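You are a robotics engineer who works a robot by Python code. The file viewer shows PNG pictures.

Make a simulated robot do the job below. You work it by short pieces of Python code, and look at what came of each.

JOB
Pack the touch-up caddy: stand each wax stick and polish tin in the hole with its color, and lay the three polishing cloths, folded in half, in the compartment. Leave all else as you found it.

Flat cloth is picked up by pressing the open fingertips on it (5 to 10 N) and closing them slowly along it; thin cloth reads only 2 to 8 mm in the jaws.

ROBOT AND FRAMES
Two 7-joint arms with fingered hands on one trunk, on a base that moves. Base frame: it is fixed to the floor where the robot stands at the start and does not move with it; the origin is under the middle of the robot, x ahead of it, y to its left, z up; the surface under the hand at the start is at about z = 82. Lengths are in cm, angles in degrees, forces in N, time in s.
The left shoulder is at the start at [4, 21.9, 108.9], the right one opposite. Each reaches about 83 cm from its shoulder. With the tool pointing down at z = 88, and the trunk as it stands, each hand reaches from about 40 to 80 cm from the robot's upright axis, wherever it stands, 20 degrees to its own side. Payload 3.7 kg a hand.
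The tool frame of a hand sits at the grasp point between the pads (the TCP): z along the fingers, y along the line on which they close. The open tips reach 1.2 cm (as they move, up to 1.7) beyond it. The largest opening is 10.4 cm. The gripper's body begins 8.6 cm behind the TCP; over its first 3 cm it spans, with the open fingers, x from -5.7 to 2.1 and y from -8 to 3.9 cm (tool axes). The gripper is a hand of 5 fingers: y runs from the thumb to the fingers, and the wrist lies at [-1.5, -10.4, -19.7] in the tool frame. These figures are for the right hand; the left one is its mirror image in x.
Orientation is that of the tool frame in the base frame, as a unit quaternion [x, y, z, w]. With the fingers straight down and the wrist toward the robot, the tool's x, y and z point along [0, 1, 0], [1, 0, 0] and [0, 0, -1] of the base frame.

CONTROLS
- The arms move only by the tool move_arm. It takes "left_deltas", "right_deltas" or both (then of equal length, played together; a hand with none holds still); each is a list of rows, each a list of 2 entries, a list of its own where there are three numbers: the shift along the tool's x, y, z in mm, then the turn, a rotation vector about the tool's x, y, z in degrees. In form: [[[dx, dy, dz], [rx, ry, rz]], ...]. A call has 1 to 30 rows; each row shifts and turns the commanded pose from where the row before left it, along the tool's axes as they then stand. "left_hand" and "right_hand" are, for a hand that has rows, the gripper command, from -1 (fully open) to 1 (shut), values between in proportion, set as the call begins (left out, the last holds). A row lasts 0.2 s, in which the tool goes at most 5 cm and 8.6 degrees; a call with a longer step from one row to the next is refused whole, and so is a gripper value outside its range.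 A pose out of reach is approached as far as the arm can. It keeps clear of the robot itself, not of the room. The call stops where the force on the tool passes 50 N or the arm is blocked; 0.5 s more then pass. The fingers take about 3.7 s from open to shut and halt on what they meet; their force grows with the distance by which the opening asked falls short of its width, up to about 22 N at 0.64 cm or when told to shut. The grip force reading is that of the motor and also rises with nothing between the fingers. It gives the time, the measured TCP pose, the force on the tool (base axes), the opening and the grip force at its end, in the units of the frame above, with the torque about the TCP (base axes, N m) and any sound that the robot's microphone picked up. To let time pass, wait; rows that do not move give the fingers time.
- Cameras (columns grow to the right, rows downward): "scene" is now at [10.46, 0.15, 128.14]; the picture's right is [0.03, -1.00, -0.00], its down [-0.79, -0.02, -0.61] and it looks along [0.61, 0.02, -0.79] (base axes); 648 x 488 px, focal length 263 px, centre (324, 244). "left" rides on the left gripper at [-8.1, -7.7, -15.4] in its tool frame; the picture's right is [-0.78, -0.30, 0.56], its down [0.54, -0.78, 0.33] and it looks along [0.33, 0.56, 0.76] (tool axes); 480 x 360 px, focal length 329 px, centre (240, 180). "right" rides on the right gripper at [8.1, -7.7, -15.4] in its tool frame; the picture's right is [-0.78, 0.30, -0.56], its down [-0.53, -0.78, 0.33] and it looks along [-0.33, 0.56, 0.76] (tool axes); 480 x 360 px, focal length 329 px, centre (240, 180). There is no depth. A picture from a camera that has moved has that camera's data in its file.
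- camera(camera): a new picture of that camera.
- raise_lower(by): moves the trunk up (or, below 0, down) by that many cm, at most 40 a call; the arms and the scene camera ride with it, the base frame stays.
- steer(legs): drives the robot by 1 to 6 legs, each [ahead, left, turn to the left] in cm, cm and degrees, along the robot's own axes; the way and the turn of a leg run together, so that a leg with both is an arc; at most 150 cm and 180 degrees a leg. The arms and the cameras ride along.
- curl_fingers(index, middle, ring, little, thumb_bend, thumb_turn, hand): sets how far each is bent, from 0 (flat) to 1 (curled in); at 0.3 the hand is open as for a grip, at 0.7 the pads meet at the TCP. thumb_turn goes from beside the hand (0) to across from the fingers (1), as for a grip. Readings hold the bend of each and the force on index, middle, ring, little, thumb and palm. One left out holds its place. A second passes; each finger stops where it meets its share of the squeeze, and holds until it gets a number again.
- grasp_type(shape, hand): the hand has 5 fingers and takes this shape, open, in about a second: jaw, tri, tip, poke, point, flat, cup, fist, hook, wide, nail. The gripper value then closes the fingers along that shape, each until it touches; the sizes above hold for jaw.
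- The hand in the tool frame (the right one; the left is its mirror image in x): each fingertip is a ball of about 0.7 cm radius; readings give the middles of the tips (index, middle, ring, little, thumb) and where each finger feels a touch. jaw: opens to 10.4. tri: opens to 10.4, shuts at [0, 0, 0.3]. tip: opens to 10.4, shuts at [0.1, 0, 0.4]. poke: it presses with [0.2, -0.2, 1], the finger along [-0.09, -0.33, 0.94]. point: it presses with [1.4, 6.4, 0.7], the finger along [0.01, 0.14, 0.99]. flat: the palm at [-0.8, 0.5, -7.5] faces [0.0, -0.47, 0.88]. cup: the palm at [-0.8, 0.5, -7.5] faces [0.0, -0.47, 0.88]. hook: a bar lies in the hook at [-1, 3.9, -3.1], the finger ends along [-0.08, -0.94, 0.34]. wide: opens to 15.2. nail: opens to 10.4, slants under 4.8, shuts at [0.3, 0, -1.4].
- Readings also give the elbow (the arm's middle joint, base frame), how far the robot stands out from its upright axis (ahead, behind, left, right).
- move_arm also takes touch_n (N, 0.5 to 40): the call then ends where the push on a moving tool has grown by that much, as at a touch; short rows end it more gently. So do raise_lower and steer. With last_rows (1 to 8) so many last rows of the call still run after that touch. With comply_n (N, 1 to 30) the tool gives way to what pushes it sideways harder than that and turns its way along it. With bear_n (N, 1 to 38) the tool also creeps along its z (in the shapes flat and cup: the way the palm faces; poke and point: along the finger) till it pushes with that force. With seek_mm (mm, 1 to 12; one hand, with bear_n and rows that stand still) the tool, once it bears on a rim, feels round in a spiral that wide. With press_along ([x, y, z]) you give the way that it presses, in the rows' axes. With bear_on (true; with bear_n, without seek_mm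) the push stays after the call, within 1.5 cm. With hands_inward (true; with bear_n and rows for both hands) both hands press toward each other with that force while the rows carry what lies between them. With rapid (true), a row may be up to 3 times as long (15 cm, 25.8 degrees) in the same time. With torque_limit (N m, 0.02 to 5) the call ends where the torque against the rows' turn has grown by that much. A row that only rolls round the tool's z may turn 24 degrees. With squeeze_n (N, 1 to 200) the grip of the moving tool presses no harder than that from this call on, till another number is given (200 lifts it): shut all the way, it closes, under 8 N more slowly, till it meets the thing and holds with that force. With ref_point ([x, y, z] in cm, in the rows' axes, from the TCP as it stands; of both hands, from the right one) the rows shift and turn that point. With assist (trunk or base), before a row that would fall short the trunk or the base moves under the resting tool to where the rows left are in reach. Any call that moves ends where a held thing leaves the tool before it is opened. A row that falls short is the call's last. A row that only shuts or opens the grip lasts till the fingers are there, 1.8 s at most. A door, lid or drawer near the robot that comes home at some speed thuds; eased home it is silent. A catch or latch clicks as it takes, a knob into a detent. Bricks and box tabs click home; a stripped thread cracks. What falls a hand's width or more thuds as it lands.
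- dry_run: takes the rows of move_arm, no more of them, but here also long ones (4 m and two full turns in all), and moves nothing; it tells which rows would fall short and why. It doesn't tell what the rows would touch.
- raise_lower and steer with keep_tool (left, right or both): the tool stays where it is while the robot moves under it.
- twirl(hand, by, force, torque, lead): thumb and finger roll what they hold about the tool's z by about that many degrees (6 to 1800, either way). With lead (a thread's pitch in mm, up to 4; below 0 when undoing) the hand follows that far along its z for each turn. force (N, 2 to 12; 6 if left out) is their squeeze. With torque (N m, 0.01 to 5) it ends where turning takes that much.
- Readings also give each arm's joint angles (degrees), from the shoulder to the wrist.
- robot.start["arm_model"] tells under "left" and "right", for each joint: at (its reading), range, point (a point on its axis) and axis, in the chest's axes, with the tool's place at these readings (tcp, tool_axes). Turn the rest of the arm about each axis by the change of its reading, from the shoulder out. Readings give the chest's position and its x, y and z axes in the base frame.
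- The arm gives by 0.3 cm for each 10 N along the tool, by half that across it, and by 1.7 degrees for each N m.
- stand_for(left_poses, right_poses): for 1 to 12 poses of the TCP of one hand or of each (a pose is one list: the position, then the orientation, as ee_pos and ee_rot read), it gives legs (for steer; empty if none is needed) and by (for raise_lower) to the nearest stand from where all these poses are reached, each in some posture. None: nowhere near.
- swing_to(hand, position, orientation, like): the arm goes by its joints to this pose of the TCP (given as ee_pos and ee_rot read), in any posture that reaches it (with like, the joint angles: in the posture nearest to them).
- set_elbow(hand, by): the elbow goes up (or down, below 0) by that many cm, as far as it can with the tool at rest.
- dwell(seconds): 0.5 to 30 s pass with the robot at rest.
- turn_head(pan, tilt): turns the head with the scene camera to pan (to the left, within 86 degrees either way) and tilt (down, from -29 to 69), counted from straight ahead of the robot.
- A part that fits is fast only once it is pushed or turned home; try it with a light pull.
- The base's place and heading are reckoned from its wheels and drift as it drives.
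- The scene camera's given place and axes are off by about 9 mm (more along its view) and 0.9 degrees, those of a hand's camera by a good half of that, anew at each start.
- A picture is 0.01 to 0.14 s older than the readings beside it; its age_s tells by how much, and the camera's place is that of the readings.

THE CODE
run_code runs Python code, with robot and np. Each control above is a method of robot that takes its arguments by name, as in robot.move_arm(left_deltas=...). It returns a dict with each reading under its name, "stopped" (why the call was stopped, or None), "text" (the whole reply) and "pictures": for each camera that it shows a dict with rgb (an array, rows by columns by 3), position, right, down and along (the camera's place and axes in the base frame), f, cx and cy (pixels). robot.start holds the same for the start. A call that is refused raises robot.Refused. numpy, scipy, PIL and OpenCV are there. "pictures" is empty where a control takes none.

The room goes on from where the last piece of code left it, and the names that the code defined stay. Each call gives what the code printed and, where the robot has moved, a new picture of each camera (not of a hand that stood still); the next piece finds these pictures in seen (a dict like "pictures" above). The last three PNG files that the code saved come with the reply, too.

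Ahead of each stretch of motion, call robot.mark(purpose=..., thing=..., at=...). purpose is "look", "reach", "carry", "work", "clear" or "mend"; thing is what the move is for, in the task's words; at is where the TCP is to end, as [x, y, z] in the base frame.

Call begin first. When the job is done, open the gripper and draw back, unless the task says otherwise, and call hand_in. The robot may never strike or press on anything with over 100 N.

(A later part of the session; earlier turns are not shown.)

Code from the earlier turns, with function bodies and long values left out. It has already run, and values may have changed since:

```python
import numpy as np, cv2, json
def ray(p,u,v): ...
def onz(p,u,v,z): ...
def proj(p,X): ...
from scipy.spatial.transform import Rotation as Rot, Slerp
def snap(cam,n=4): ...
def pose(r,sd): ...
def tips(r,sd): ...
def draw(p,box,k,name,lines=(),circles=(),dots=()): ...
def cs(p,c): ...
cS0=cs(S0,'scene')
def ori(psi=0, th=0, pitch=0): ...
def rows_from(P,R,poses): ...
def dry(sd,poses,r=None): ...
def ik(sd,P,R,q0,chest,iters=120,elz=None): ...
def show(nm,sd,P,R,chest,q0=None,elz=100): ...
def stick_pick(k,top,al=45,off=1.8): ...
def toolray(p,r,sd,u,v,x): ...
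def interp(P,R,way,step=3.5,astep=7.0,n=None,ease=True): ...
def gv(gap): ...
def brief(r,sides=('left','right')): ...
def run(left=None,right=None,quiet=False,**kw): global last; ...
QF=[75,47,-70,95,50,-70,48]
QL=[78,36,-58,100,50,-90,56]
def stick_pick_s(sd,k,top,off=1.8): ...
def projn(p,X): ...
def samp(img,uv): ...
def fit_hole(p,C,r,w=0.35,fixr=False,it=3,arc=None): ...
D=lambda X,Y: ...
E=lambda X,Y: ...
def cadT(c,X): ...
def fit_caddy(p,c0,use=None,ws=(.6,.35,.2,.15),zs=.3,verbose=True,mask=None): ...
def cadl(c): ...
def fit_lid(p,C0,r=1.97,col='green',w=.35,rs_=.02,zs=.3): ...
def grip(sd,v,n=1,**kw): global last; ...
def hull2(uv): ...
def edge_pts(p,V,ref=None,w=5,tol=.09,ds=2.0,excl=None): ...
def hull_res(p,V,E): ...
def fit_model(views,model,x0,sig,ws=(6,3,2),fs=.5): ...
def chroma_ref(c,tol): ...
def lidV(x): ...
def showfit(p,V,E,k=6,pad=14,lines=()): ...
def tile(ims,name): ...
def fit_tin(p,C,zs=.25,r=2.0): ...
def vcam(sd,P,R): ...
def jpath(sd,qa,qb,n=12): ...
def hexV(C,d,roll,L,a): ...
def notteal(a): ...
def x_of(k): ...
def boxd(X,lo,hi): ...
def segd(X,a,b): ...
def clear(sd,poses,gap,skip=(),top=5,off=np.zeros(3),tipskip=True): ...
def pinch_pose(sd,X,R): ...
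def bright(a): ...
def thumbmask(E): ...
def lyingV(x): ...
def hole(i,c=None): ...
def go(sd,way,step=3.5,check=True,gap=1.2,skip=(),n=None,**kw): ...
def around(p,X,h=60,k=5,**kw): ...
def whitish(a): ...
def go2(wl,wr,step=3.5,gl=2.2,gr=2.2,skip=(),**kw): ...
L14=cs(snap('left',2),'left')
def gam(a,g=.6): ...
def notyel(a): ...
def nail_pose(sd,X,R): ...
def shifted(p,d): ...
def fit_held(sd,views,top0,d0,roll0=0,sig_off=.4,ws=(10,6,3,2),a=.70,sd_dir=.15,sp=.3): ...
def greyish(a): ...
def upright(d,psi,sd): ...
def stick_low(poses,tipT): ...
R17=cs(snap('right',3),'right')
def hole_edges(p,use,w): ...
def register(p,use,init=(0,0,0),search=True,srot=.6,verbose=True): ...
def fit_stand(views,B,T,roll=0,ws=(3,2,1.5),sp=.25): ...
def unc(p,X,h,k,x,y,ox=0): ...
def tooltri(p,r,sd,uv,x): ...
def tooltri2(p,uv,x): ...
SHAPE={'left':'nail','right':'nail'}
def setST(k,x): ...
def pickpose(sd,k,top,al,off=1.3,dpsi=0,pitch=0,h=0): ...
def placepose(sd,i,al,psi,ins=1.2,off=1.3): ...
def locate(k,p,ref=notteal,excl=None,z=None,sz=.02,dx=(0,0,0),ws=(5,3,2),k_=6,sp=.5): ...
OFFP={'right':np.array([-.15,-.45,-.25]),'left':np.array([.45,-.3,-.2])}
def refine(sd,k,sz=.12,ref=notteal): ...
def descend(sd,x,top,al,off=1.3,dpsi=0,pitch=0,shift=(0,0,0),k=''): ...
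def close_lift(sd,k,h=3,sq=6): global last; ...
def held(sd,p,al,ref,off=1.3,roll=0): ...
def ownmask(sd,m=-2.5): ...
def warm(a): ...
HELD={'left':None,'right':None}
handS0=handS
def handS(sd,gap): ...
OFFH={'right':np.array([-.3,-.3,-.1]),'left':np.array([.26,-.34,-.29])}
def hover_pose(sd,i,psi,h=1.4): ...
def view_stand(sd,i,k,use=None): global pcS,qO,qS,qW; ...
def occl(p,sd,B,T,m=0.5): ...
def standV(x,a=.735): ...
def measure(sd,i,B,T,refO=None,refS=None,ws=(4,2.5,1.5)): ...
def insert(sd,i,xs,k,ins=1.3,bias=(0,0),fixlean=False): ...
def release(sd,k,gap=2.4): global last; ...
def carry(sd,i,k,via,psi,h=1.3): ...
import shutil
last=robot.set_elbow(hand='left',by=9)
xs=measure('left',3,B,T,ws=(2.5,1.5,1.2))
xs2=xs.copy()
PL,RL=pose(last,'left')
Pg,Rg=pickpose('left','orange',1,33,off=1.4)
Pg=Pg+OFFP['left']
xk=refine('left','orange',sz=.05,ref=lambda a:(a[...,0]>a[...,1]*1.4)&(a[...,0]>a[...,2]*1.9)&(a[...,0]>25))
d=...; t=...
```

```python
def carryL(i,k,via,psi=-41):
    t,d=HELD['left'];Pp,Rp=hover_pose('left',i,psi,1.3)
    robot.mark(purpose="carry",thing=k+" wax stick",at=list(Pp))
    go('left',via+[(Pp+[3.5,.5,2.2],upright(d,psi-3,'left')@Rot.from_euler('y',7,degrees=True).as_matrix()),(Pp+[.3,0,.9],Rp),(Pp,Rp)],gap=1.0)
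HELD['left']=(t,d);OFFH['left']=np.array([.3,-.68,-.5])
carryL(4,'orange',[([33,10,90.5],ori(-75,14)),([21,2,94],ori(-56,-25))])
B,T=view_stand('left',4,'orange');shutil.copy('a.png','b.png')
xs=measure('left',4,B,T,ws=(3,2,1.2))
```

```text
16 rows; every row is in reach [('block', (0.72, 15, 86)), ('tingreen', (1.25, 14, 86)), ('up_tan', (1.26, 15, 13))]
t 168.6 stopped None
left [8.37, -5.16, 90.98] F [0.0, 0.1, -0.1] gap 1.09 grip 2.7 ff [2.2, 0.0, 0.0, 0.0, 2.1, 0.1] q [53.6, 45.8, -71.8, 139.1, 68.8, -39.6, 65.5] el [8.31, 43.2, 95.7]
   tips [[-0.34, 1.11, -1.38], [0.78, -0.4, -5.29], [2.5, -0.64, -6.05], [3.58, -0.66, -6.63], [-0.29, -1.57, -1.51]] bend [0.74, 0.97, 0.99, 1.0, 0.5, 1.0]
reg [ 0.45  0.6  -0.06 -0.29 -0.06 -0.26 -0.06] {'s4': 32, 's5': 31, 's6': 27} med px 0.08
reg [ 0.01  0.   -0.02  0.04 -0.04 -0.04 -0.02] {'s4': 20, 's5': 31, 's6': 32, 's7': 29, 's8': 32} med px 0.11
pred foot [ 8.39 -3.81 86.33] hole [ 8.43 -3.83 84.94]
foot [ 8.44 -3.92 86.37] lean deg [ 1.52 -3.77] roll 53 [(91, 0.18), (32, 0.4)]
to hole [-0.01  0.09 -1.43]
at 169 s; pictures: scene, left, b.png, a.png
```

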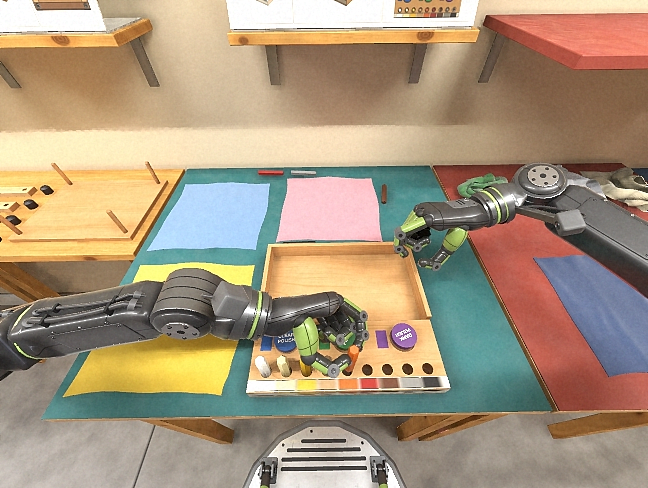

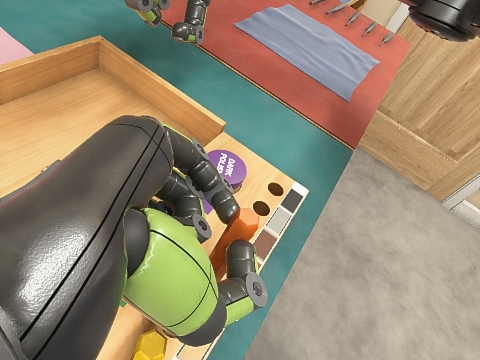

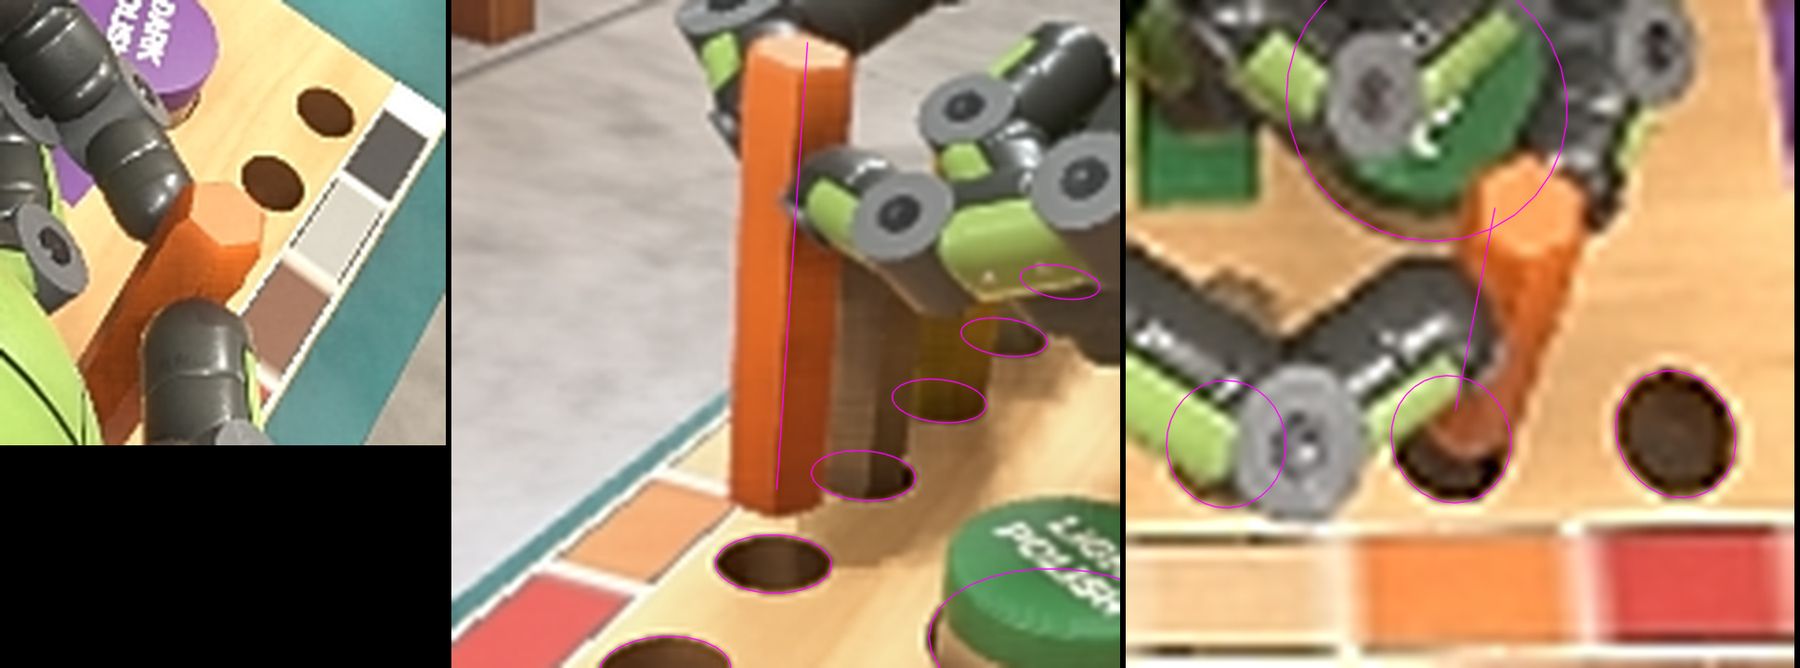

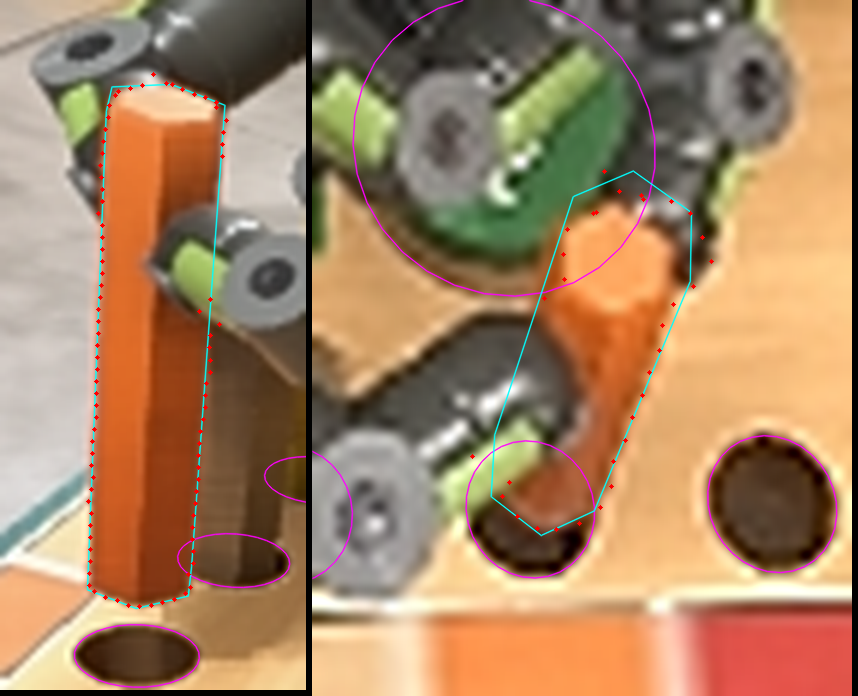

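```python
org=lambda a:(a[...,0]>a[...,1]*1.42)&(a[...,0]>a[...,2]*2.0)&(a[...,0]>90)
xs=measure('left',4,np.array([8.44,-3.98,86.35]),np.array([8.45,-4.12,93.7]),refO=org,refS=org,ws=(2,1.5,1.2))
```

```text
foot [ 8.44 -3.95 86.37] lean deg [ 0.7  -2.04] roll -1 [(78, 0.19), (28, 0.32)]
to hole [-0.01  0.12 -1.43]
at 169 s; pictures: a.png
```

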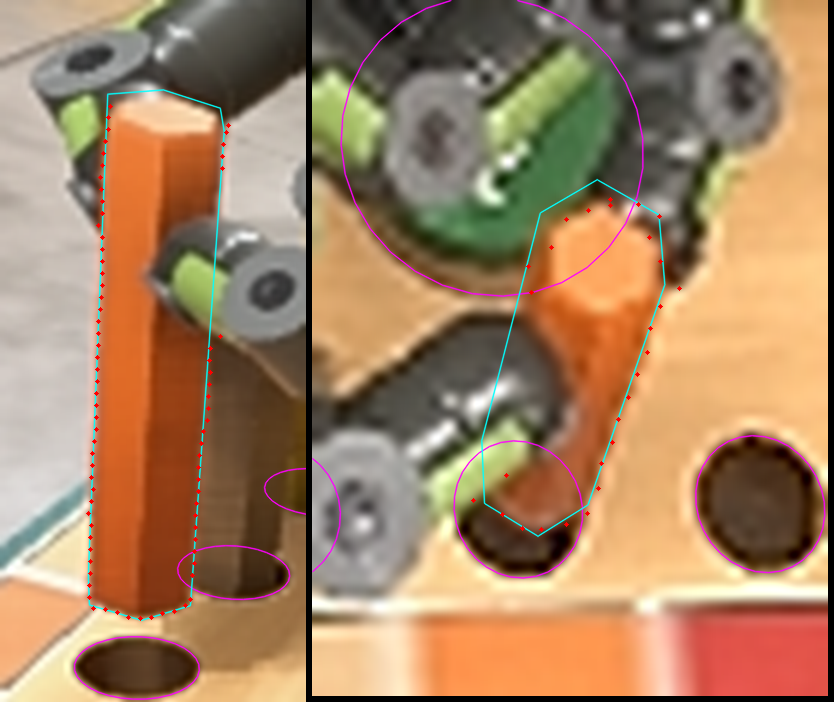

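```python
insert('left',4,xs,'orange',ins=1.0,bias=(0,.02))
```

```text
[('up_tan', (-0.13, 8, 13)), ('up_yellow', (0.35, 8, 19)), ('tingreen', (1.37, 8, 48)), ('up_cream', (1.9, 8, 21))]
t 170.7 stopped None
left [8.48, -5.08, 88.47] F [-0.2, -0.1, -0.1] gap 1.09 grip 2.9 ff [2.4, 0.0, 0.1, 0.0, 2.4, 0.0] q [50.5, 46.2, -73.9, 137.1, 67.1, -37.2, 61.6] el [7.41, 43.41, 94.7]
   tips [[-0.34, 1.11, -1.38], [0.78, -0.4, -5.29], [2.5, -0.64, -6.05], [3.58, -0.66, -6.63], [-0.29, -1.57, -1.51]] bend [0.74, 0.97, 0.99, 1.0, 0.5, 1.0]
went down 2.51 of 2.43
at 171 s; pictures: scene, left, a.png
```

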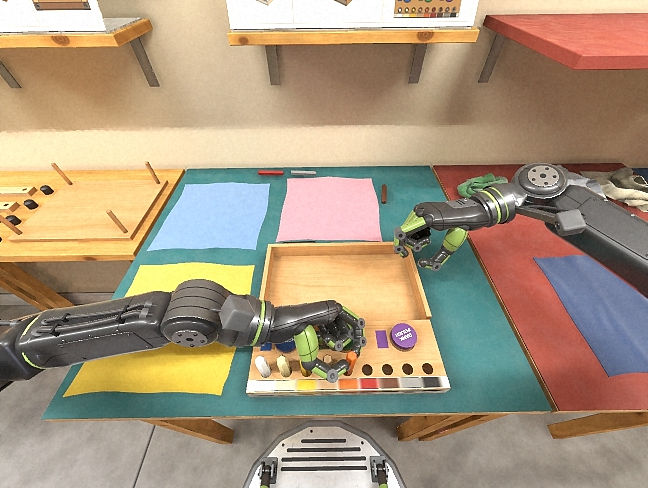

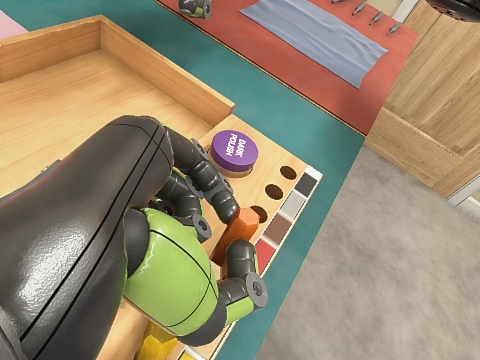

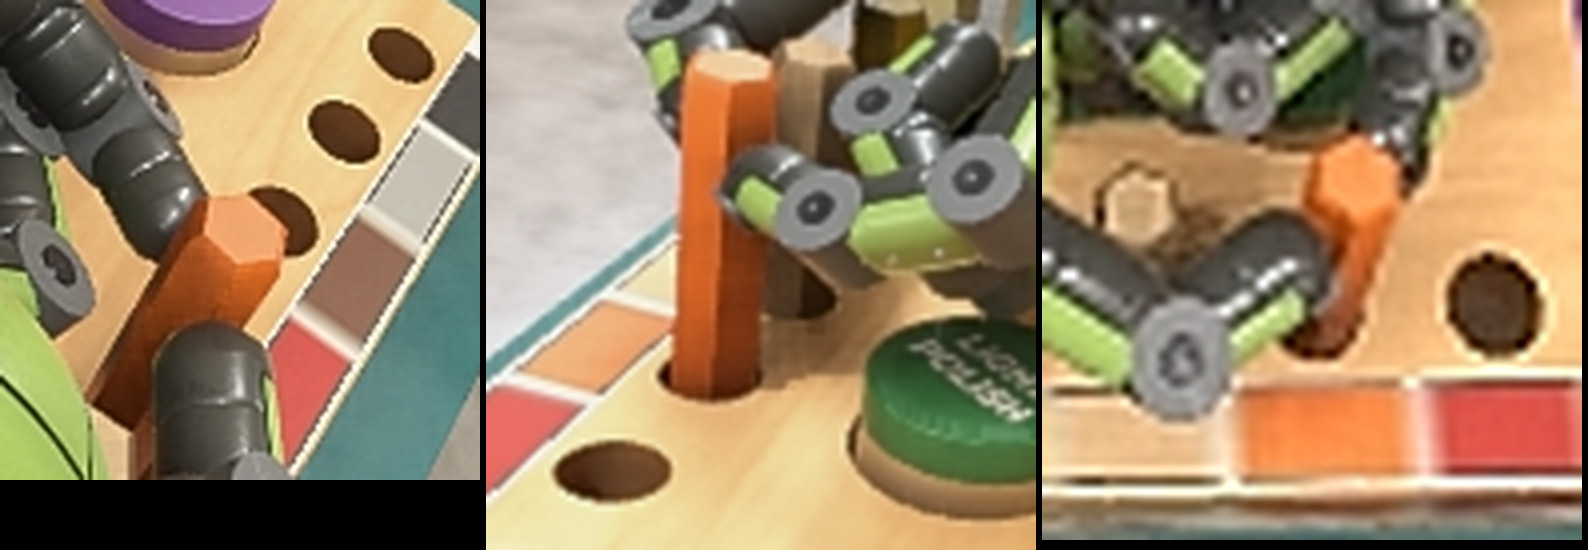

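```python
release('left','orange',gap=2.2)
pR=cs(snap('right',2),'right');pL=cs(snap('left',2),'left')
for X in([-15,0,95],[-5,0,95],[-5,0,90],[-10,0,85],[-15,0,85],[-20,0,80]): print(X,proj(pR,X),proj(pL,X),proj(R17,np.array(X)-[7,0,0]),proj(L14,np.array(X)-[7,0,0]))
print('chest edge in S0',[onz(cS0,324,475,z) for z in(120,115,110,105,100)])
tile([draw(pR,(0,0,240,200),4,None),draw(L14,(240,0,480,200),4,None)],'a.png')
```

```text
open 2.27 [0.1, 0.1, 0.0, 0.1, 0.0, 0.0]
[-15, 0, 95] [-198.65  -15.11] [1047.55  831.51] [-814.26  -85.45] [  83.28 -150.15]
[-5, 0, 95] [-65.61  26.32] [634.68 530.29] [-436.87   -1.98] [ 65.64 -35.18]
[-5, 0, 90] [-59.17  84.85] [481.09 511.64] [-374.85   99.04] [124.27  -7.93]
[-10, 0, 85] [-109.23  119.77] [487.93 574.83] [-448.75  160.32] [179.73 -32.95]
[-15, 0, 85] [-166.89  103.8 ] [588.53 654.9 ] [-588.15  141.61] [186.88 -80.31]
[-20, 0, 80] [-209.74  136.58] [576.83 686.49] [-651.05  201.31] [232.64 -97.35]
chest edge in S0 [array([ 11.17,  -0.11, 120.  ]), array([ 10.95,  -0.08, 115.  ]), array([ 10.73,  -0.05, 110.  ]), array([ 10.51,  -0.02, 105.  ]), array([ 10.29,   0.01, 100.  ])]
at 172 s; pictures: scene, left, a.png
```

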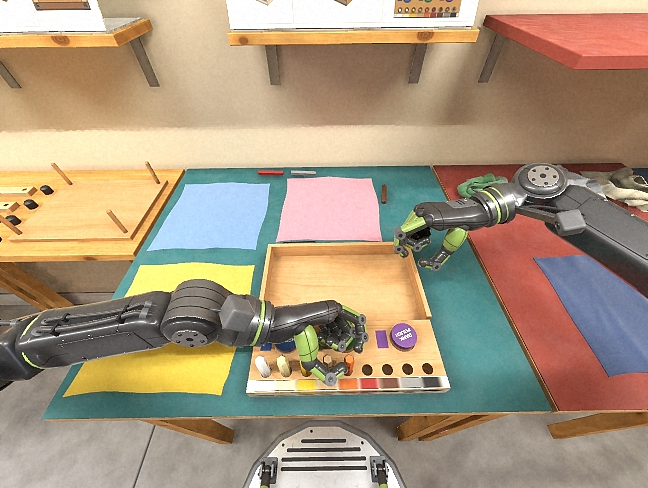

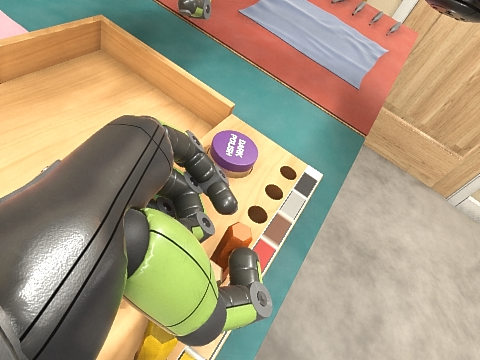

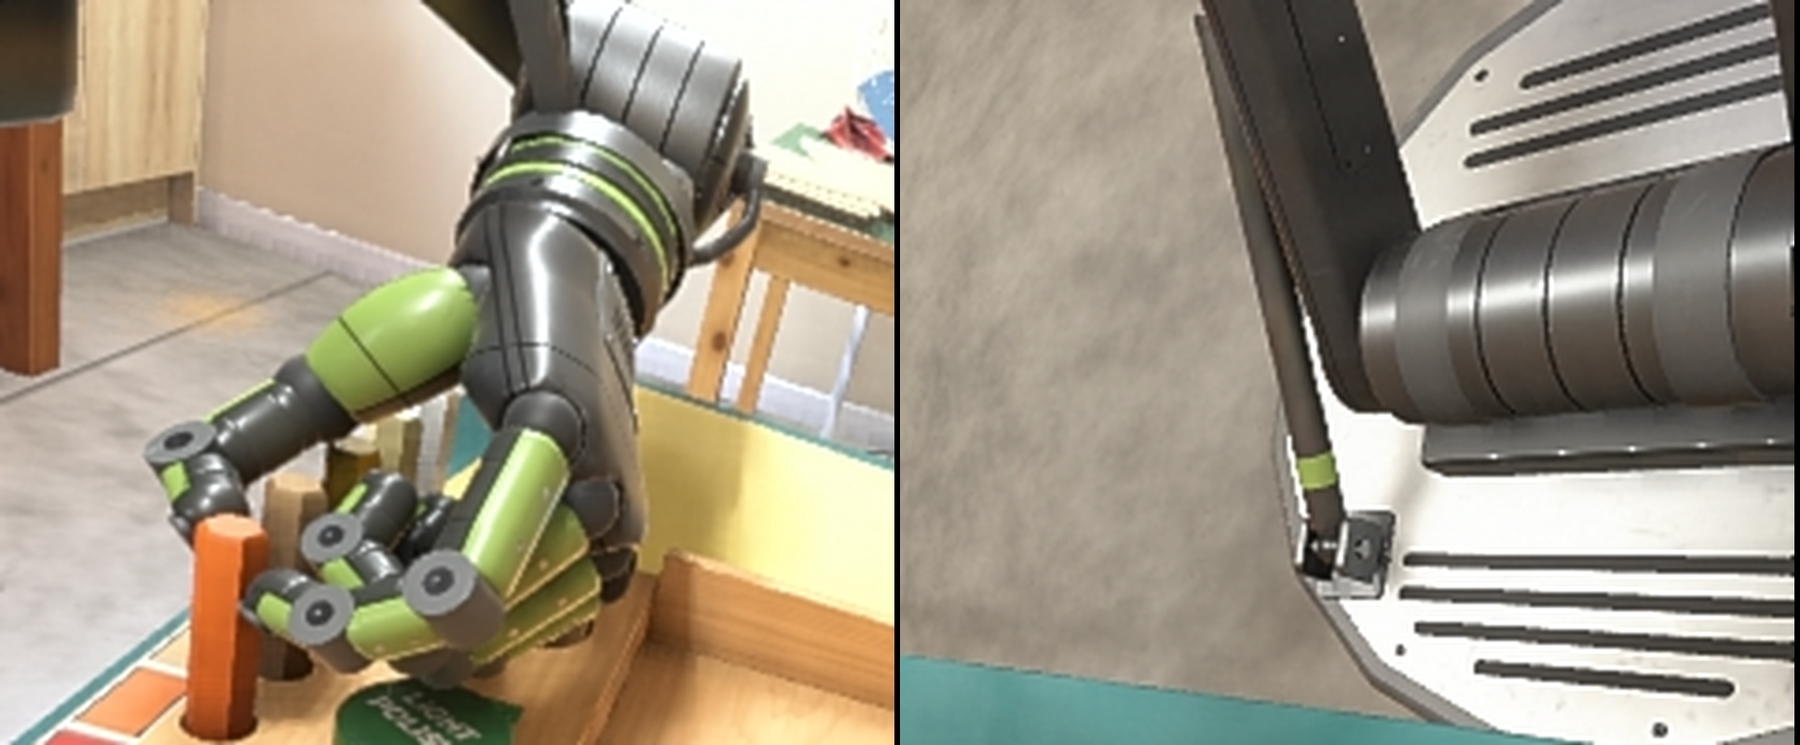

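```python
o,d_=ray(pR,20,32)
for y in(-10,0,10,15,20,25,30): print(o+d_*(y-o[1])/d_[1])
for pp,nm in((qO,'qO'),): pass
def show_h(nm,sd,P,R,ch,hd,q0):
    Rh=Rot.from_euler('z',-hd,degrees=True).as_matrix();ch=np.array(ch,float)
    return show(nm,sd,ch+Rh@(np.array(P)-ch),Rh@R,ch,q0)
setST('red',[64.8,14.95,82.75,-92.9]);setST('gray',[64.45,5.1,82.75,-95.1])
for chx,chz,hd in((0,109,0),(0,113,0),(0,113,8),(-3,109,0),(-4,112,0)):
    print(chx,chz,hd)
    for sd,k,top,dp in(('left','red',1,-18),('right','gray',0,25),('left','gray',1,-12)):
        P,R=pickpose(sd,k,top,33,dpsi=dp);show_h(sd+k,sd,P,R,[chx,0,chz],hd,QF if sd=='right' else QL)
for sd,k,top,dp in(('left','red',1,-18),('right','gray',0,25),('left','gray',1,-12)): print(sd,k,clear(sd,[pickpose(sd,k,top,33,dpsi=dp)],2.2,[k],3))
```

```text
[  7.94 -10.    99.18]
[ 1.91  0.   96.72]
[-4.12 10.   94.26]
[-7.14 15.   93.03]
[-10.16  20.    91.8 ]
[-13.17  25.    90.58]
[-16.19  30.    89.35]
0 109 0
leftred    err 0.0 0.0 q [ 72  20 -79  75  27 -74  28] elbow [ 33.  31. 100.] wrist [52.  8. 99.]
rightgray  err 0.0 0.0 q [ 74 -19 -76  33  20 -71  29] elbow [ 32. -10. 101.] wrist [52. 12. 99.]
leftgray   err 0.0 0.0 q [ 73   2 -80  61  24 -79  34] elbow [ 34.  21. 100.] wrist [52. -2. 99.]
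0 113 0
leftred    err 0.0 0.0 q [ 64  18 -72  72  19 -72  25] elbow [ 32.  30. 100.] wrist [52.  8. 99.]
rightgray  err 0.0 0.0 q [ 69 -23 -71  25  11 -66  28] elbow [ 31.  -8. 104.] wrist [52. 12. 99.]
leftgray   err 0.0 0.0 q [ 65   0 -73  57  14 -77  31] elbow [ 33.  20. 100.] wrist [52. -2. 99.]
0 113 8
leftred    err 0.0 0.0 q [ 65   5 -72  60  17 -67  20] elbow [ 33.  23. 100.] wrist [53.  1. 99.]
rightgray  err 0.0 0.0 q [ 65  -7 -69  47  10 -77  32] elbow [ 33. -16. 101.] wrist [53.  5. 99.]
leftgray   err 0.0 0.0 q [ 66 -14 -71  43  11 -69  26] elbow [ 32.  13. 101.] wrist [ 51. -10.  99.]
-3 109 0
leftred    err 0.0 0.0 q [ 72  15 -77  64  27 -70  23] elbow [ 31.  28. 100.] wrist [52.  8. 99.]
rightgray  err 5.7 4.3 q [ 78 -23 -84  12  31 -60  24] elbow [ 29.  -8. 104.] wrist [53.  7. 99.]
leftgray   err 0.0 0.0 q [ 73  -3 -76  48  22 -73  28] elbow [ 31.  19. 100.] wrist [52. -2. 99.]
-4 112 0
leftred    err 0.0 0.0 q [ 66  12 -69  58  19 -66  19] elbow [ 29.  27. 100.] wrist [52.  8. 99.]
rightgray  err 6.9 4.6 q [ 75 -20 -86  16  29 -59  28] elbow [ 28.  -9. 105.] wrist [52.  6. 99.]
leftgray   err 0.0 0.0 q [ 68  -7 -66  40  11 -68  23] elbow [ 29.  16. 101.] wrist [52. -2. 99.]
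left red [('wall', (-0.07, 0, 6)), ('table', (0.34, 0, 1)), ('gray', (1.91, 0, 4))]
right gray [('wall', (-0.11, 0, 6)), ('table', (0.34, 0, 1)), ('red', (2.02, 0, 4))]
left gray [('wall', (0.17, 0, 6)), ('table', (0.34, 0, 1)), ('red', (7.2, 0, 12))]
at 172 s; pictures: none, as the robot has not moved
```

```python
PL,RL=pose(last,'left')
PgL,RgL=pickpose('left','red',1,33,dpsi=-18);PgR,RgR=pickpose('right','brown',1,35,off=1.2);PgR=PgR+OFFP['right']
robot.mark(purpose="reach",thing="red and brown wax sticks",at=list(PgL+[-3,0,4]))
go2([(PL+[0,0,3.4],RL),([22,1,94.5],ori(-36,-28)),([40,9,90.5],ori(-26,12)),(PgL+[-13,0,4.5],RgL)],[([33,-17,90],ori(82,-5,14)),(PgR+[-10,0,2.8],RgR)],skip=['red','brown'],left_hand=gv(2.3),right_hand=gv(2.4))
last=robot.steer(legs=[[10,0,0]]);brief(last);print(last['robot x, y, heading'],last['chest position'])
xr=refine('left','red',sz=.05,ref=lambda a:(a[...,0]>a[...,1]*1.5)&(a[...,0]>a[...,2]*1.5)&(a[...,0]>25));shutil.copy('a.png','b.png')
xb=refine('right','brown',sz=.05,ref=lambda a:(a[...,0]>a[...,1]*1.15)&(a[...,0]>a[...,2]*1.3)&(a[...,0]<150))
```

```text
17 rows; every row is in reach hands 11.9 [('up_orange', (0.74, 0, 12)), ('up_tan', (1.2, 0, 13)), ('up_yellow', (2.2, 0, 19))] [('table', (2.88, 16, 1)), ('wallF', (3.3, 10, 12)), ('wallR', (3.3, 10, 12))]
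t 176.2 stopped None
left [51.95, 13.55, 86.43] F [0.0, -0.2, 0.2] gap 2.27 grip 0.1 ff [0.1, 0.0, 0.0, 0.1, 0.0, 0.0] q [85.0, 19.7, -91.3, 72.0, 39.8, -70.7, 30.8] el [19.39, 30.6, 106.38]
   tips [[-0.32, 1.88, -1.4], [0.81, -0.35, -4.71], [2.53, -0.72, -5.51], [3.74, -0.86, -6.23], [-0.31, -1.9, -1.53]] bend [0.72, 0.93, 0.95, 0.96, 0.5, 1.0]
right [42.35, -17.44, 84.55] F [-0.1, -0.4, -0.5] gap 2.55 grip 0.0 ff [0.0, 0.0, 0.0, 0.1, 0.1, 0.1] q [66.7, 51.1, -71.8, 99.4, 73.0, -42.8, -46.0] el [8.4, -45.5, 101.29]
   tips [[0.19, 2.02, -1.38], [-0.8, -0.4, -4.67], [-2.5, -0.69, -5.64], [-3.56, -0.74, -6.19], [0.24, -1.98, -1.48]] bend [0.71, 0.93, 0.95, 0.96, 0.5, 1.0]
t 177.9 stopped None
left [61.8, 13.54, 86.34] F [0.1, -0.5, -0.2] gap 2.27 grip 0.0 ff [0.0, 0.1, 0.1, 0.1, 0.1, 0.0] q [84.9, 19.6, -91.3, 71.8, 39.8, -70.5, 30.8] el [29.1, 30.51, 106.41]
   tips [[-0.32, 1.88, -1.4], [0.81, -0.35, -4.71], [2.53, -0.72, -5.51], [3.74, -0.86, -6.23], [-0.31, -1.9, -1.53]] bend [0.72, 0.93, 0.95, 0.96, 0.5, 1.0]
right [52.23, -17.36, 84.56] F [-0.2, -0.4, -0.4] gap 2.55 grip 0.0 ff [0.1, 0.1, 0.1, 0.0, 0.1, 0.0] q [66.8, 51.0, -71.8, 99.3, 73.0, -42.9, -46.0] el [18.3, -45.51, 101.31]
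   tips [[0.19, 2.02, -1.38], [-0.8, -0.4, -4.67], [-2.5, -0.69, -5.64], [-3.56, -0.74, -6.19], [0.24, -1.98, -1.48]] bend [0.71, 0.93, 0.95, 0.96, 0.5, 1.0]
[-5.71, -0.06, -0.0] [-5.05, -0.09, 109.09]
red [ 65.75  15.04  82.66 -92.95   7.4    0.73  32.67] [(96, 0.13)]
brown [ 53.79 -18.04  82.52 169.26   7.4    0.74  29.86] [(75, 0.2)]
at 178 s; pictures: scene, right, left, b.png, a.png
```

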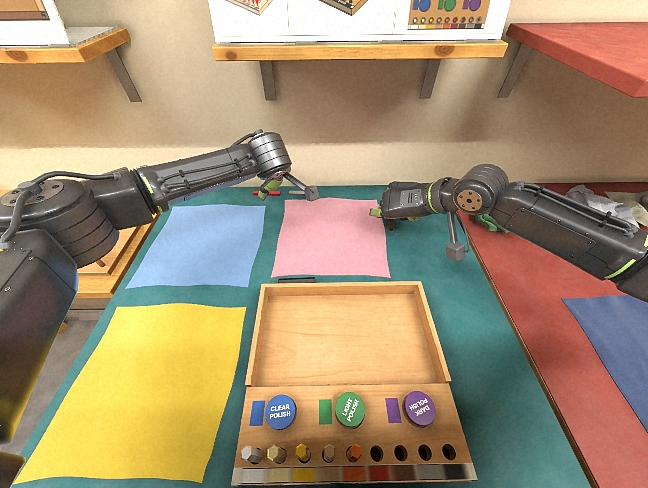

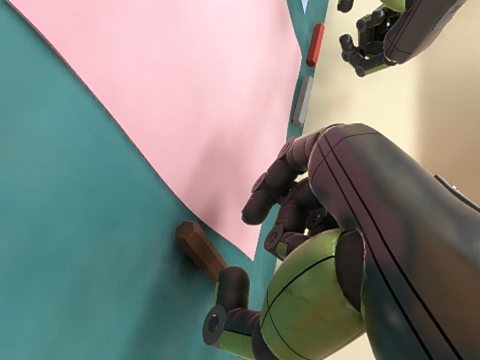

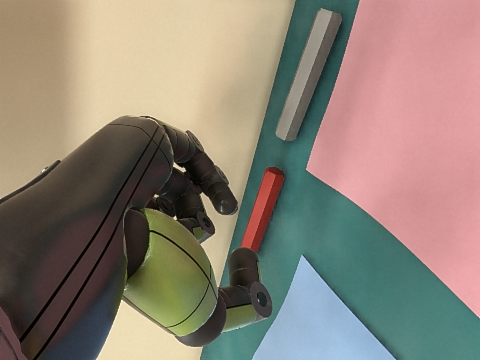

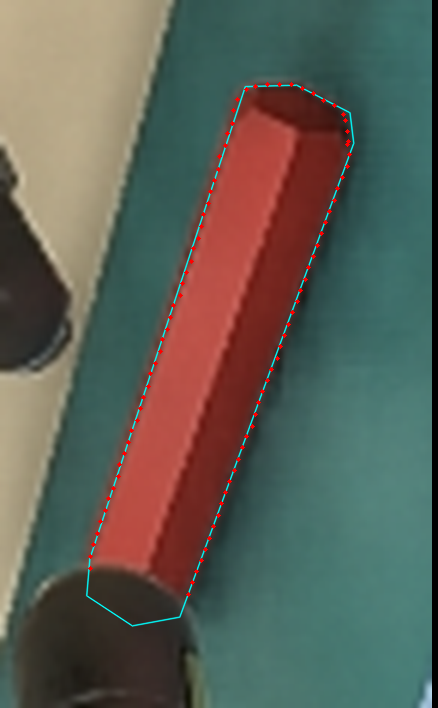

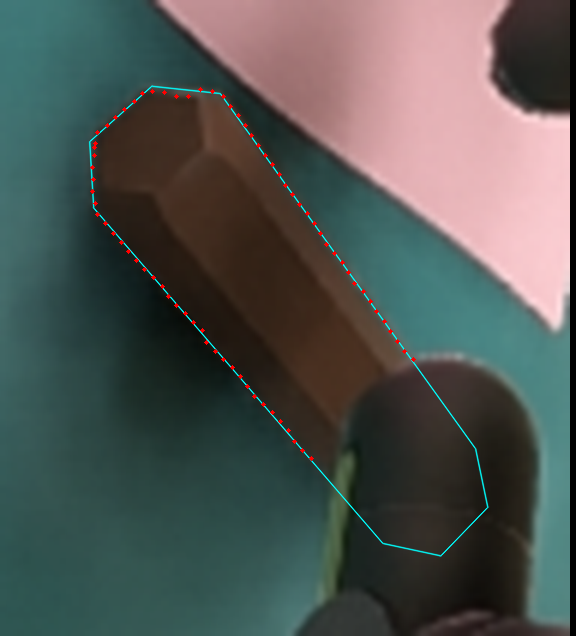

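```python
pL=cs(snap('left',3),'left');im=pL['rgb'].astype(float)
W_=[]
for v in(20,60,100,140,180):
    row=im[v,200:330,0]-im[v,200:330,1]*.9;j=np.argmax((row[:-1]>0)&(row[1:]<=0));W_.append(onz(pL,200+j+1,v+.5,xr[2]-.62))
print(np.array(W_));xgray,imx=locate('gray',pL,ref=lambda a:(a[...,0]>a[...,1]*.9)&(a[...,0]<a[...,1]*1.2),dx=(.9,0,0),z=xr[2]);tile([imx],'a.png')
wall=np.mean([w[0] for w in W_[-2:]])
u=np.array([np.cos(np.radians(xr[3])),np.sin(np.radians(xr[3])),0]);d_=-u
for dp in(-15,-20,-25):
    G=xr[:3]-d_*(3.7-1.25)+[0,0,.25];psi=np.degrees(np.arctan2(d_[1],d_[0]))-90+dp;R=ori(psi,33)
    G2=G-R[:,1]*0.1;P,_=nail_pose('left',G2,R);S=handS('left',2.27);X=P+S[:,:3]@R.T;rr=S[:,3].copy();rr[3:8]=.85
    print(dp,'wall clearance',(wall-X[:,0]-rr).min().round(2),(wall-X[:,0]-rr).argmin(),'tip gaps',[round(float(np.linalg.norm(np.cross(X[i]-xr[:3],u)[2:])-1.45),2) for i in(0,12)])
```

```text
[[69.65  2.16 82.04]
 [69.68  4.73 82.04]
 [69.72  7.61 82.04]
 [69.76 10.85 82.04]
 [69.65 14.42 82.04]]
gray [ 65.38   5.01  82.67 -95.38   7.5    0.73  30.23] [(158, 0.18)]
-15 wall clearance 0.29 6 tip gaps [0.22, 0.51]
-20 wall clearance 0.57 6 tip gaps [0.17, 0.46]
-25 wall clearance 0.58 48 tip gaps [0.12, 0.4]
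at 178 s; pictures: a.png
```

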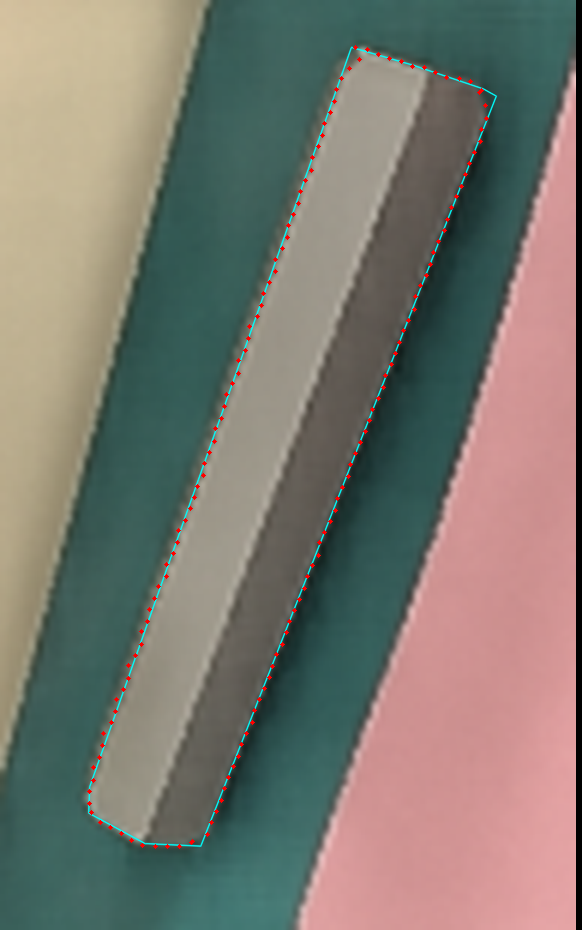

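```python
def aim(sd,x,top,al,off,dpsi=0,shift=(0,0,0)):
    u=np.array([np.cos(np.radians(x[3])),np.sin(np.radians(x[3])),0]);d=u if top==0 else -u
    G=x[:3]-d*(3.7-off)+[0,0,.25]+np.array(shift);psi=np.degrees(np.arctan2(d[1],d[0]))+(90 if sd=='right' else -90)
    return nail_pose(sd,G,ori(psi+dpsi,-al if sd=='right' else al))
PgL,RgL=aim('left',xr,1,33,1.3,-14,(-.05,0,0));PgR,RgR=aim('right',xb,1,35,1.15);print(PgL,PgR)
PL,RL=pose(last,'left');PR,RR=pose(last,'right')
pl=[(PgL+np.array(d),RgL) for d in([-2.6,0,4],[-1,0,3.4],[-.2,0,2.6],[0,0,1.9],[0,0,1.3],[0,0,.9],[0,0,.6],[0,0,.4],[0,0,.3],[0,0,.3],[0,0,.3],[0,0,.3],[0,0,.3])]
pr=[(PgR+[0,0,z],RgR) for z in(2.6,2.3,2.0,1.6,1.2,.9,.6,.35,.15,0,-.15,-.3,-.45)]
pl[0]=(pl[0][0],Slerp([0,1],Rot.from_matrix([RL,RgL]))(.5).as_matrix())
robot.mark(purpose="reach",thing="red and brown wax sticks",at=list(PgL))
run(pl,pr,touch_n=2);print(last.get('left_touch'),last.get('right_touch'))
P,R=pose(last,'left');tile([around(cs(snap('left',2),'left'),P+R@[0,0,-1.4],90,4)],'a.png')
```

```text
[65.87 13.59 81.87] [ 52.29 -17.75  81.76]
t 180.1 stopped stopped in row 3 (left hand): the force on the tool changed by as much as was asked; the commanded pose now lies on the row's line, as far along as the tool got
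left [64.79, 13.69, 85.29] F [-1.8, 0.0, -0.3] gap 2.24 grip 0.1 ff [2.1, 0.0, 0.1, 0.0, 0.0, 0.0] q [83.5, 13.3, -90.8, 58.2, 39.0, -67.2, 29.1] el [29.78, 27.09, 105.59]
   tips [[-0.26, 1.79, -1.42], [0.81, -0.35, -4.71], [2.53, -0.72, -5.51], [3.74, -0.86, -6.23], [-0.31, -1.9, -1.53]] bend [0.72, 0.93, 0.95, 0.96, 0.5, 1.0]
right [52.22, -17.69, 84.15] F [-0.1, -0.3, -0.5] gap 2.55 grip 0.1 ff [0.0, 0.0, 0.0, 0.0, 0.0, 0.0] q [66.2, 51.1, -71.8, 99.3, 71.5, -42.5, -44.4] el [18.21, -45.5, 101.11]
   tips [[0.19, 2.02, -1.38], [-0.8, -0.4, -4.67], [-2.5, -0.69, -5.64], [-3.56, -0.74, -6.19], [0.24, -1.98, -1.48]] bend [0.71, 0.93, 0.95, 0.96, 0.5, 1.0]
[[-0.09, 5.6, -3.83], None, None, None, None] None
at 180 s; pictures: scene, right, left, a.png
```

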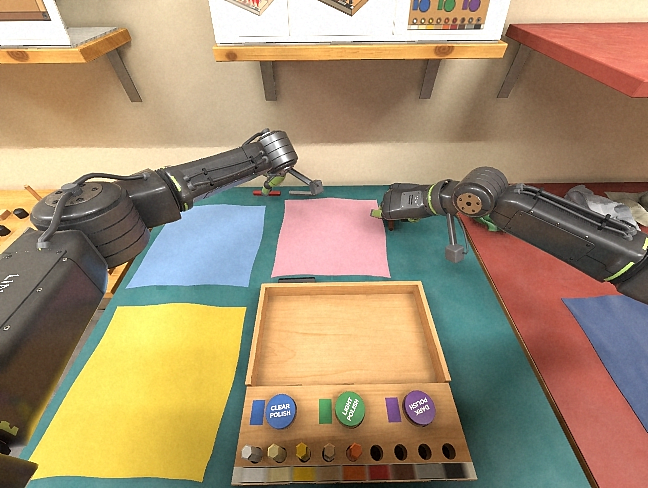

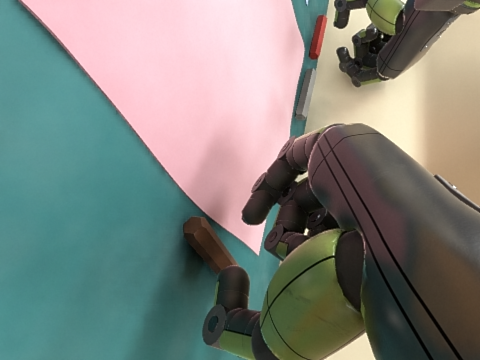

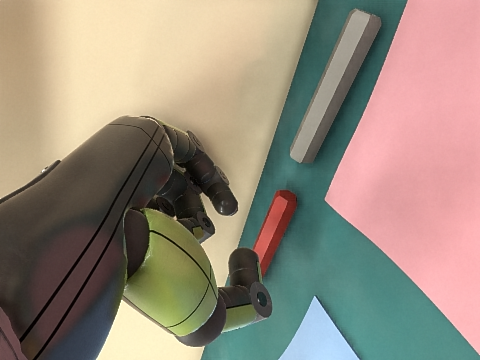

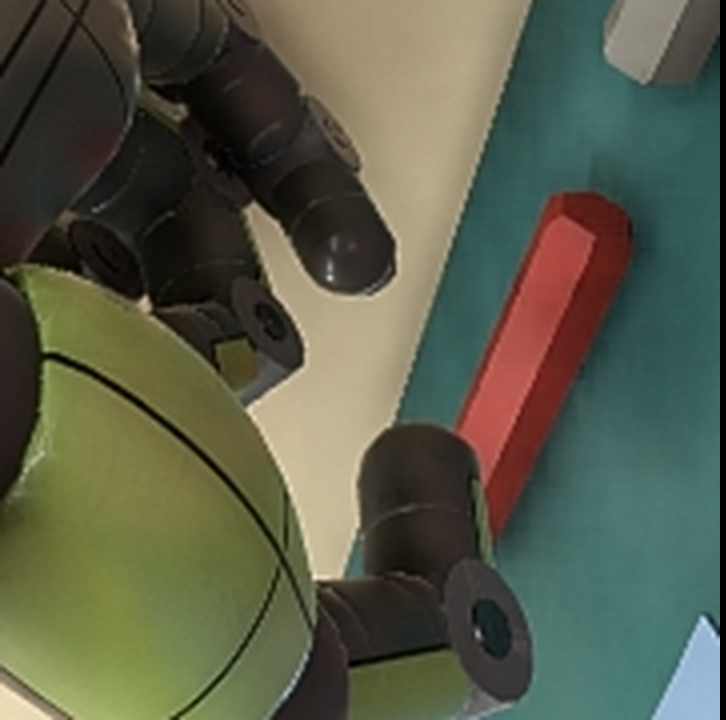

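```python
_h0=handS0
def handS0(sd,gap):
    S=_h0(sd,gap)
    if SHAPE[sd]=='nail':
        sg=1 if sd=='right' else -1;u=(gap-1)/1.4;ip=np.array([.2*sg,4.15+.6*u,-3.6]);idp=np.array([.25*sg,2.6+.7*u,-1.9]);it=S[0,:3].copy();im=S[11,:3].copy()
        S[0:3,:3]=[it+(idp-it)*w for w in(0,.5,1)];S[3:7,:3]=[idp+(ip-idp)*w for w in np.linspace(0,1,4)];S[7:12,:3]=[ip+(im-ip)*w for w in np.linspace(0,1,5)];S[3:8,3]=.9
    return S
PL,RL=pose(last,'left');PR,RR=pose(last,'right')
IT=np.array([-.1,3.3,.35]);Ptip=np.array([67.3,12.7,82.95])-RgL@IT;print(Ptip)
zs=(1.9,1.5,1.1,.8,.55,.35,.15,0,-.15,-.3,-.45)
pl=[(PL+(Ptip+[0,0,2.1]-PL)*min(1,(i+1)/3),RgL) for i in range(len(zs))]
robot.mark(purpose="reach",thing="red and brown wax sticks",at=list(Ptip))
run(pl,[(PgR+[0,0,z],RgR) for z in zs],touch_n=2.5,left_hand=gv(5.3));print(last.get('left_touch'),last.get('right_touch'))
print(tips(last,'left')[[0,4]])
```

```text
[64.11 13.56 83.3 ]
t 181.0 stopped stopped in row 2 (left hand): the force on the tool changed by as much as was asked; the commanded pose now lies on the row's line, as far along as the tool got
left [64.25, 13.95, 84.97] F [-17.8, 5.2, -3.0] gap 5.43 grip 0.1 ff [18.1, 0.0, 0.0, 0.0, 0.1, 0.0] q [83.1, 13.9, -91.0, 59.2, 38.7, -67.2, 29.3] el [29.59, 27.49, 105.4]
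   tips [[-0.03, 3.55, -0.83], [0.81, -0.35, -4.71], [2.53, -0.72, -5.51], [3.74, -0.86, -6.23], [-0.01, -3.43, -1.14]] bend [0.53, 0.93, 0.95, 0.96, 0.38, 1.0]
right [52.12, -17.63, 84.23] F [-0.1, -0.3, -0.7] gap 2.55 grip 0.0 ff [0.0, 0.0, 0.1, 0.1, 0.1, 0.1] q [66.1, 50.9, -71.8, 98.9, 71.7, -42.5, -44.8] el [18.2, -45.41, 100.99]
   tips [[0.19, 2.02, -1.38], [-0.8, -0.4, -4.67], [-2.5, -0.69, -5.64], [-3.56, -0.74, -6.19], [0.24, -1.98, -1.48]] bend [0.71, 0.93, 0.95, 0.96, 0.5, 1.0]
[[-0.01, 6.26, -4.24], None, None, None, None] None
[[67.49 12.43 85.66]
 [60.78 14.38 85.9 ]]
at 181 s; pictures: scene, left
```

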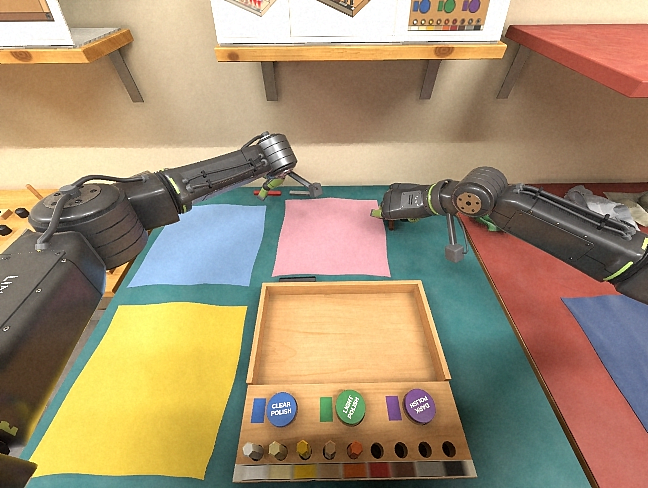

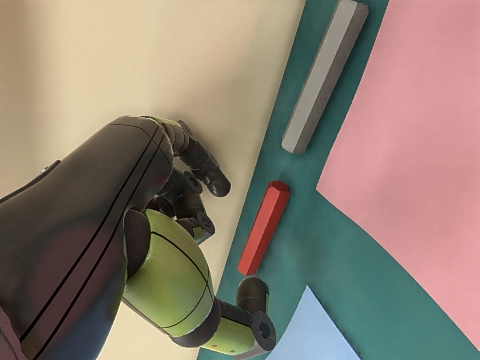

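```python
PL,RL=pose(last,'left');IT=np.array([-.05,3.55,-.85]);Rdrag=ori(-35,33)
Ptip=np.array([67.25,12.5,82.95])-Rdrag@IT;print(Ptip,'knuckle x',(Ptip+Rdrag@[0,5.4,-4.2])[0]+.9)
robot.mark(purpose="mend",thing="red wax stick (knuckle off the wall)",at=list(Ptip+[0,0,2.2]))
sl=Slerp([0,1],Rot.from_matrix([RL,Rdrag]))
ps=[(PL+[-.9,0,.1],RL)]+[((PL+[-.9,0,.1])*(1-w)+(Ptip+[0,0,2.2])*w-np.array([.5,0,0])*np.sin(np.pi*w),sl(w).as_matrix()) for w in(.3,.62,.88,1)]
run(ps,None);print(last.get('left_touch'),tips(last,'left')[[0,4]],last['robot x, y, heading'])
pL=cs(snap('left',2),'left');xr,imx=locate('red',pL,ref=lambda a:(a[...,0]>a[...,1]*1.5)&(a[...,0]>a[...,2]*1.5)&(a[...,0]>25),excl=None,dx=(.9,.1,0),z=82.66,ws=(8,4,2));tile([imx],'a.png')
```

```text
[64.63 14.95 82.26] knuckle x 68.64296977443104
t 182.4 stopped None
left [65.15, 14.66, 84.76] F [-0.2, -0.3, 0.0] gap 5.35 grip 0.1 ff [0.0, 0.0, 0.1, 0.1, 0.0, 0.0] q [82.4, 21.4, -89.2, 64.8, 44.6, -55.0, 13.0] el [28.67, 31.49, 105.21]
   tips [[0.04, 3.4, -1.03], [0.81, -0.35, -4.71], [2.53, -0.72, -5.51], [3.74, -0.86, -6.23], [-0.01, -3.43, -1.14]] bend [0.55, 0.93, 0.95, 0.96, 0.38, 1.0]
None [[67.68 12.32 85.63]
 [61.97 16.07 85.74]] [-5.7, -0.06, -0.0]
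red [ 65.86  14.92  82.66 -93.11   7.4    0.73  33.59] [(119, 0.12)]
at 182 s; pictures: scene, left, a.png
```

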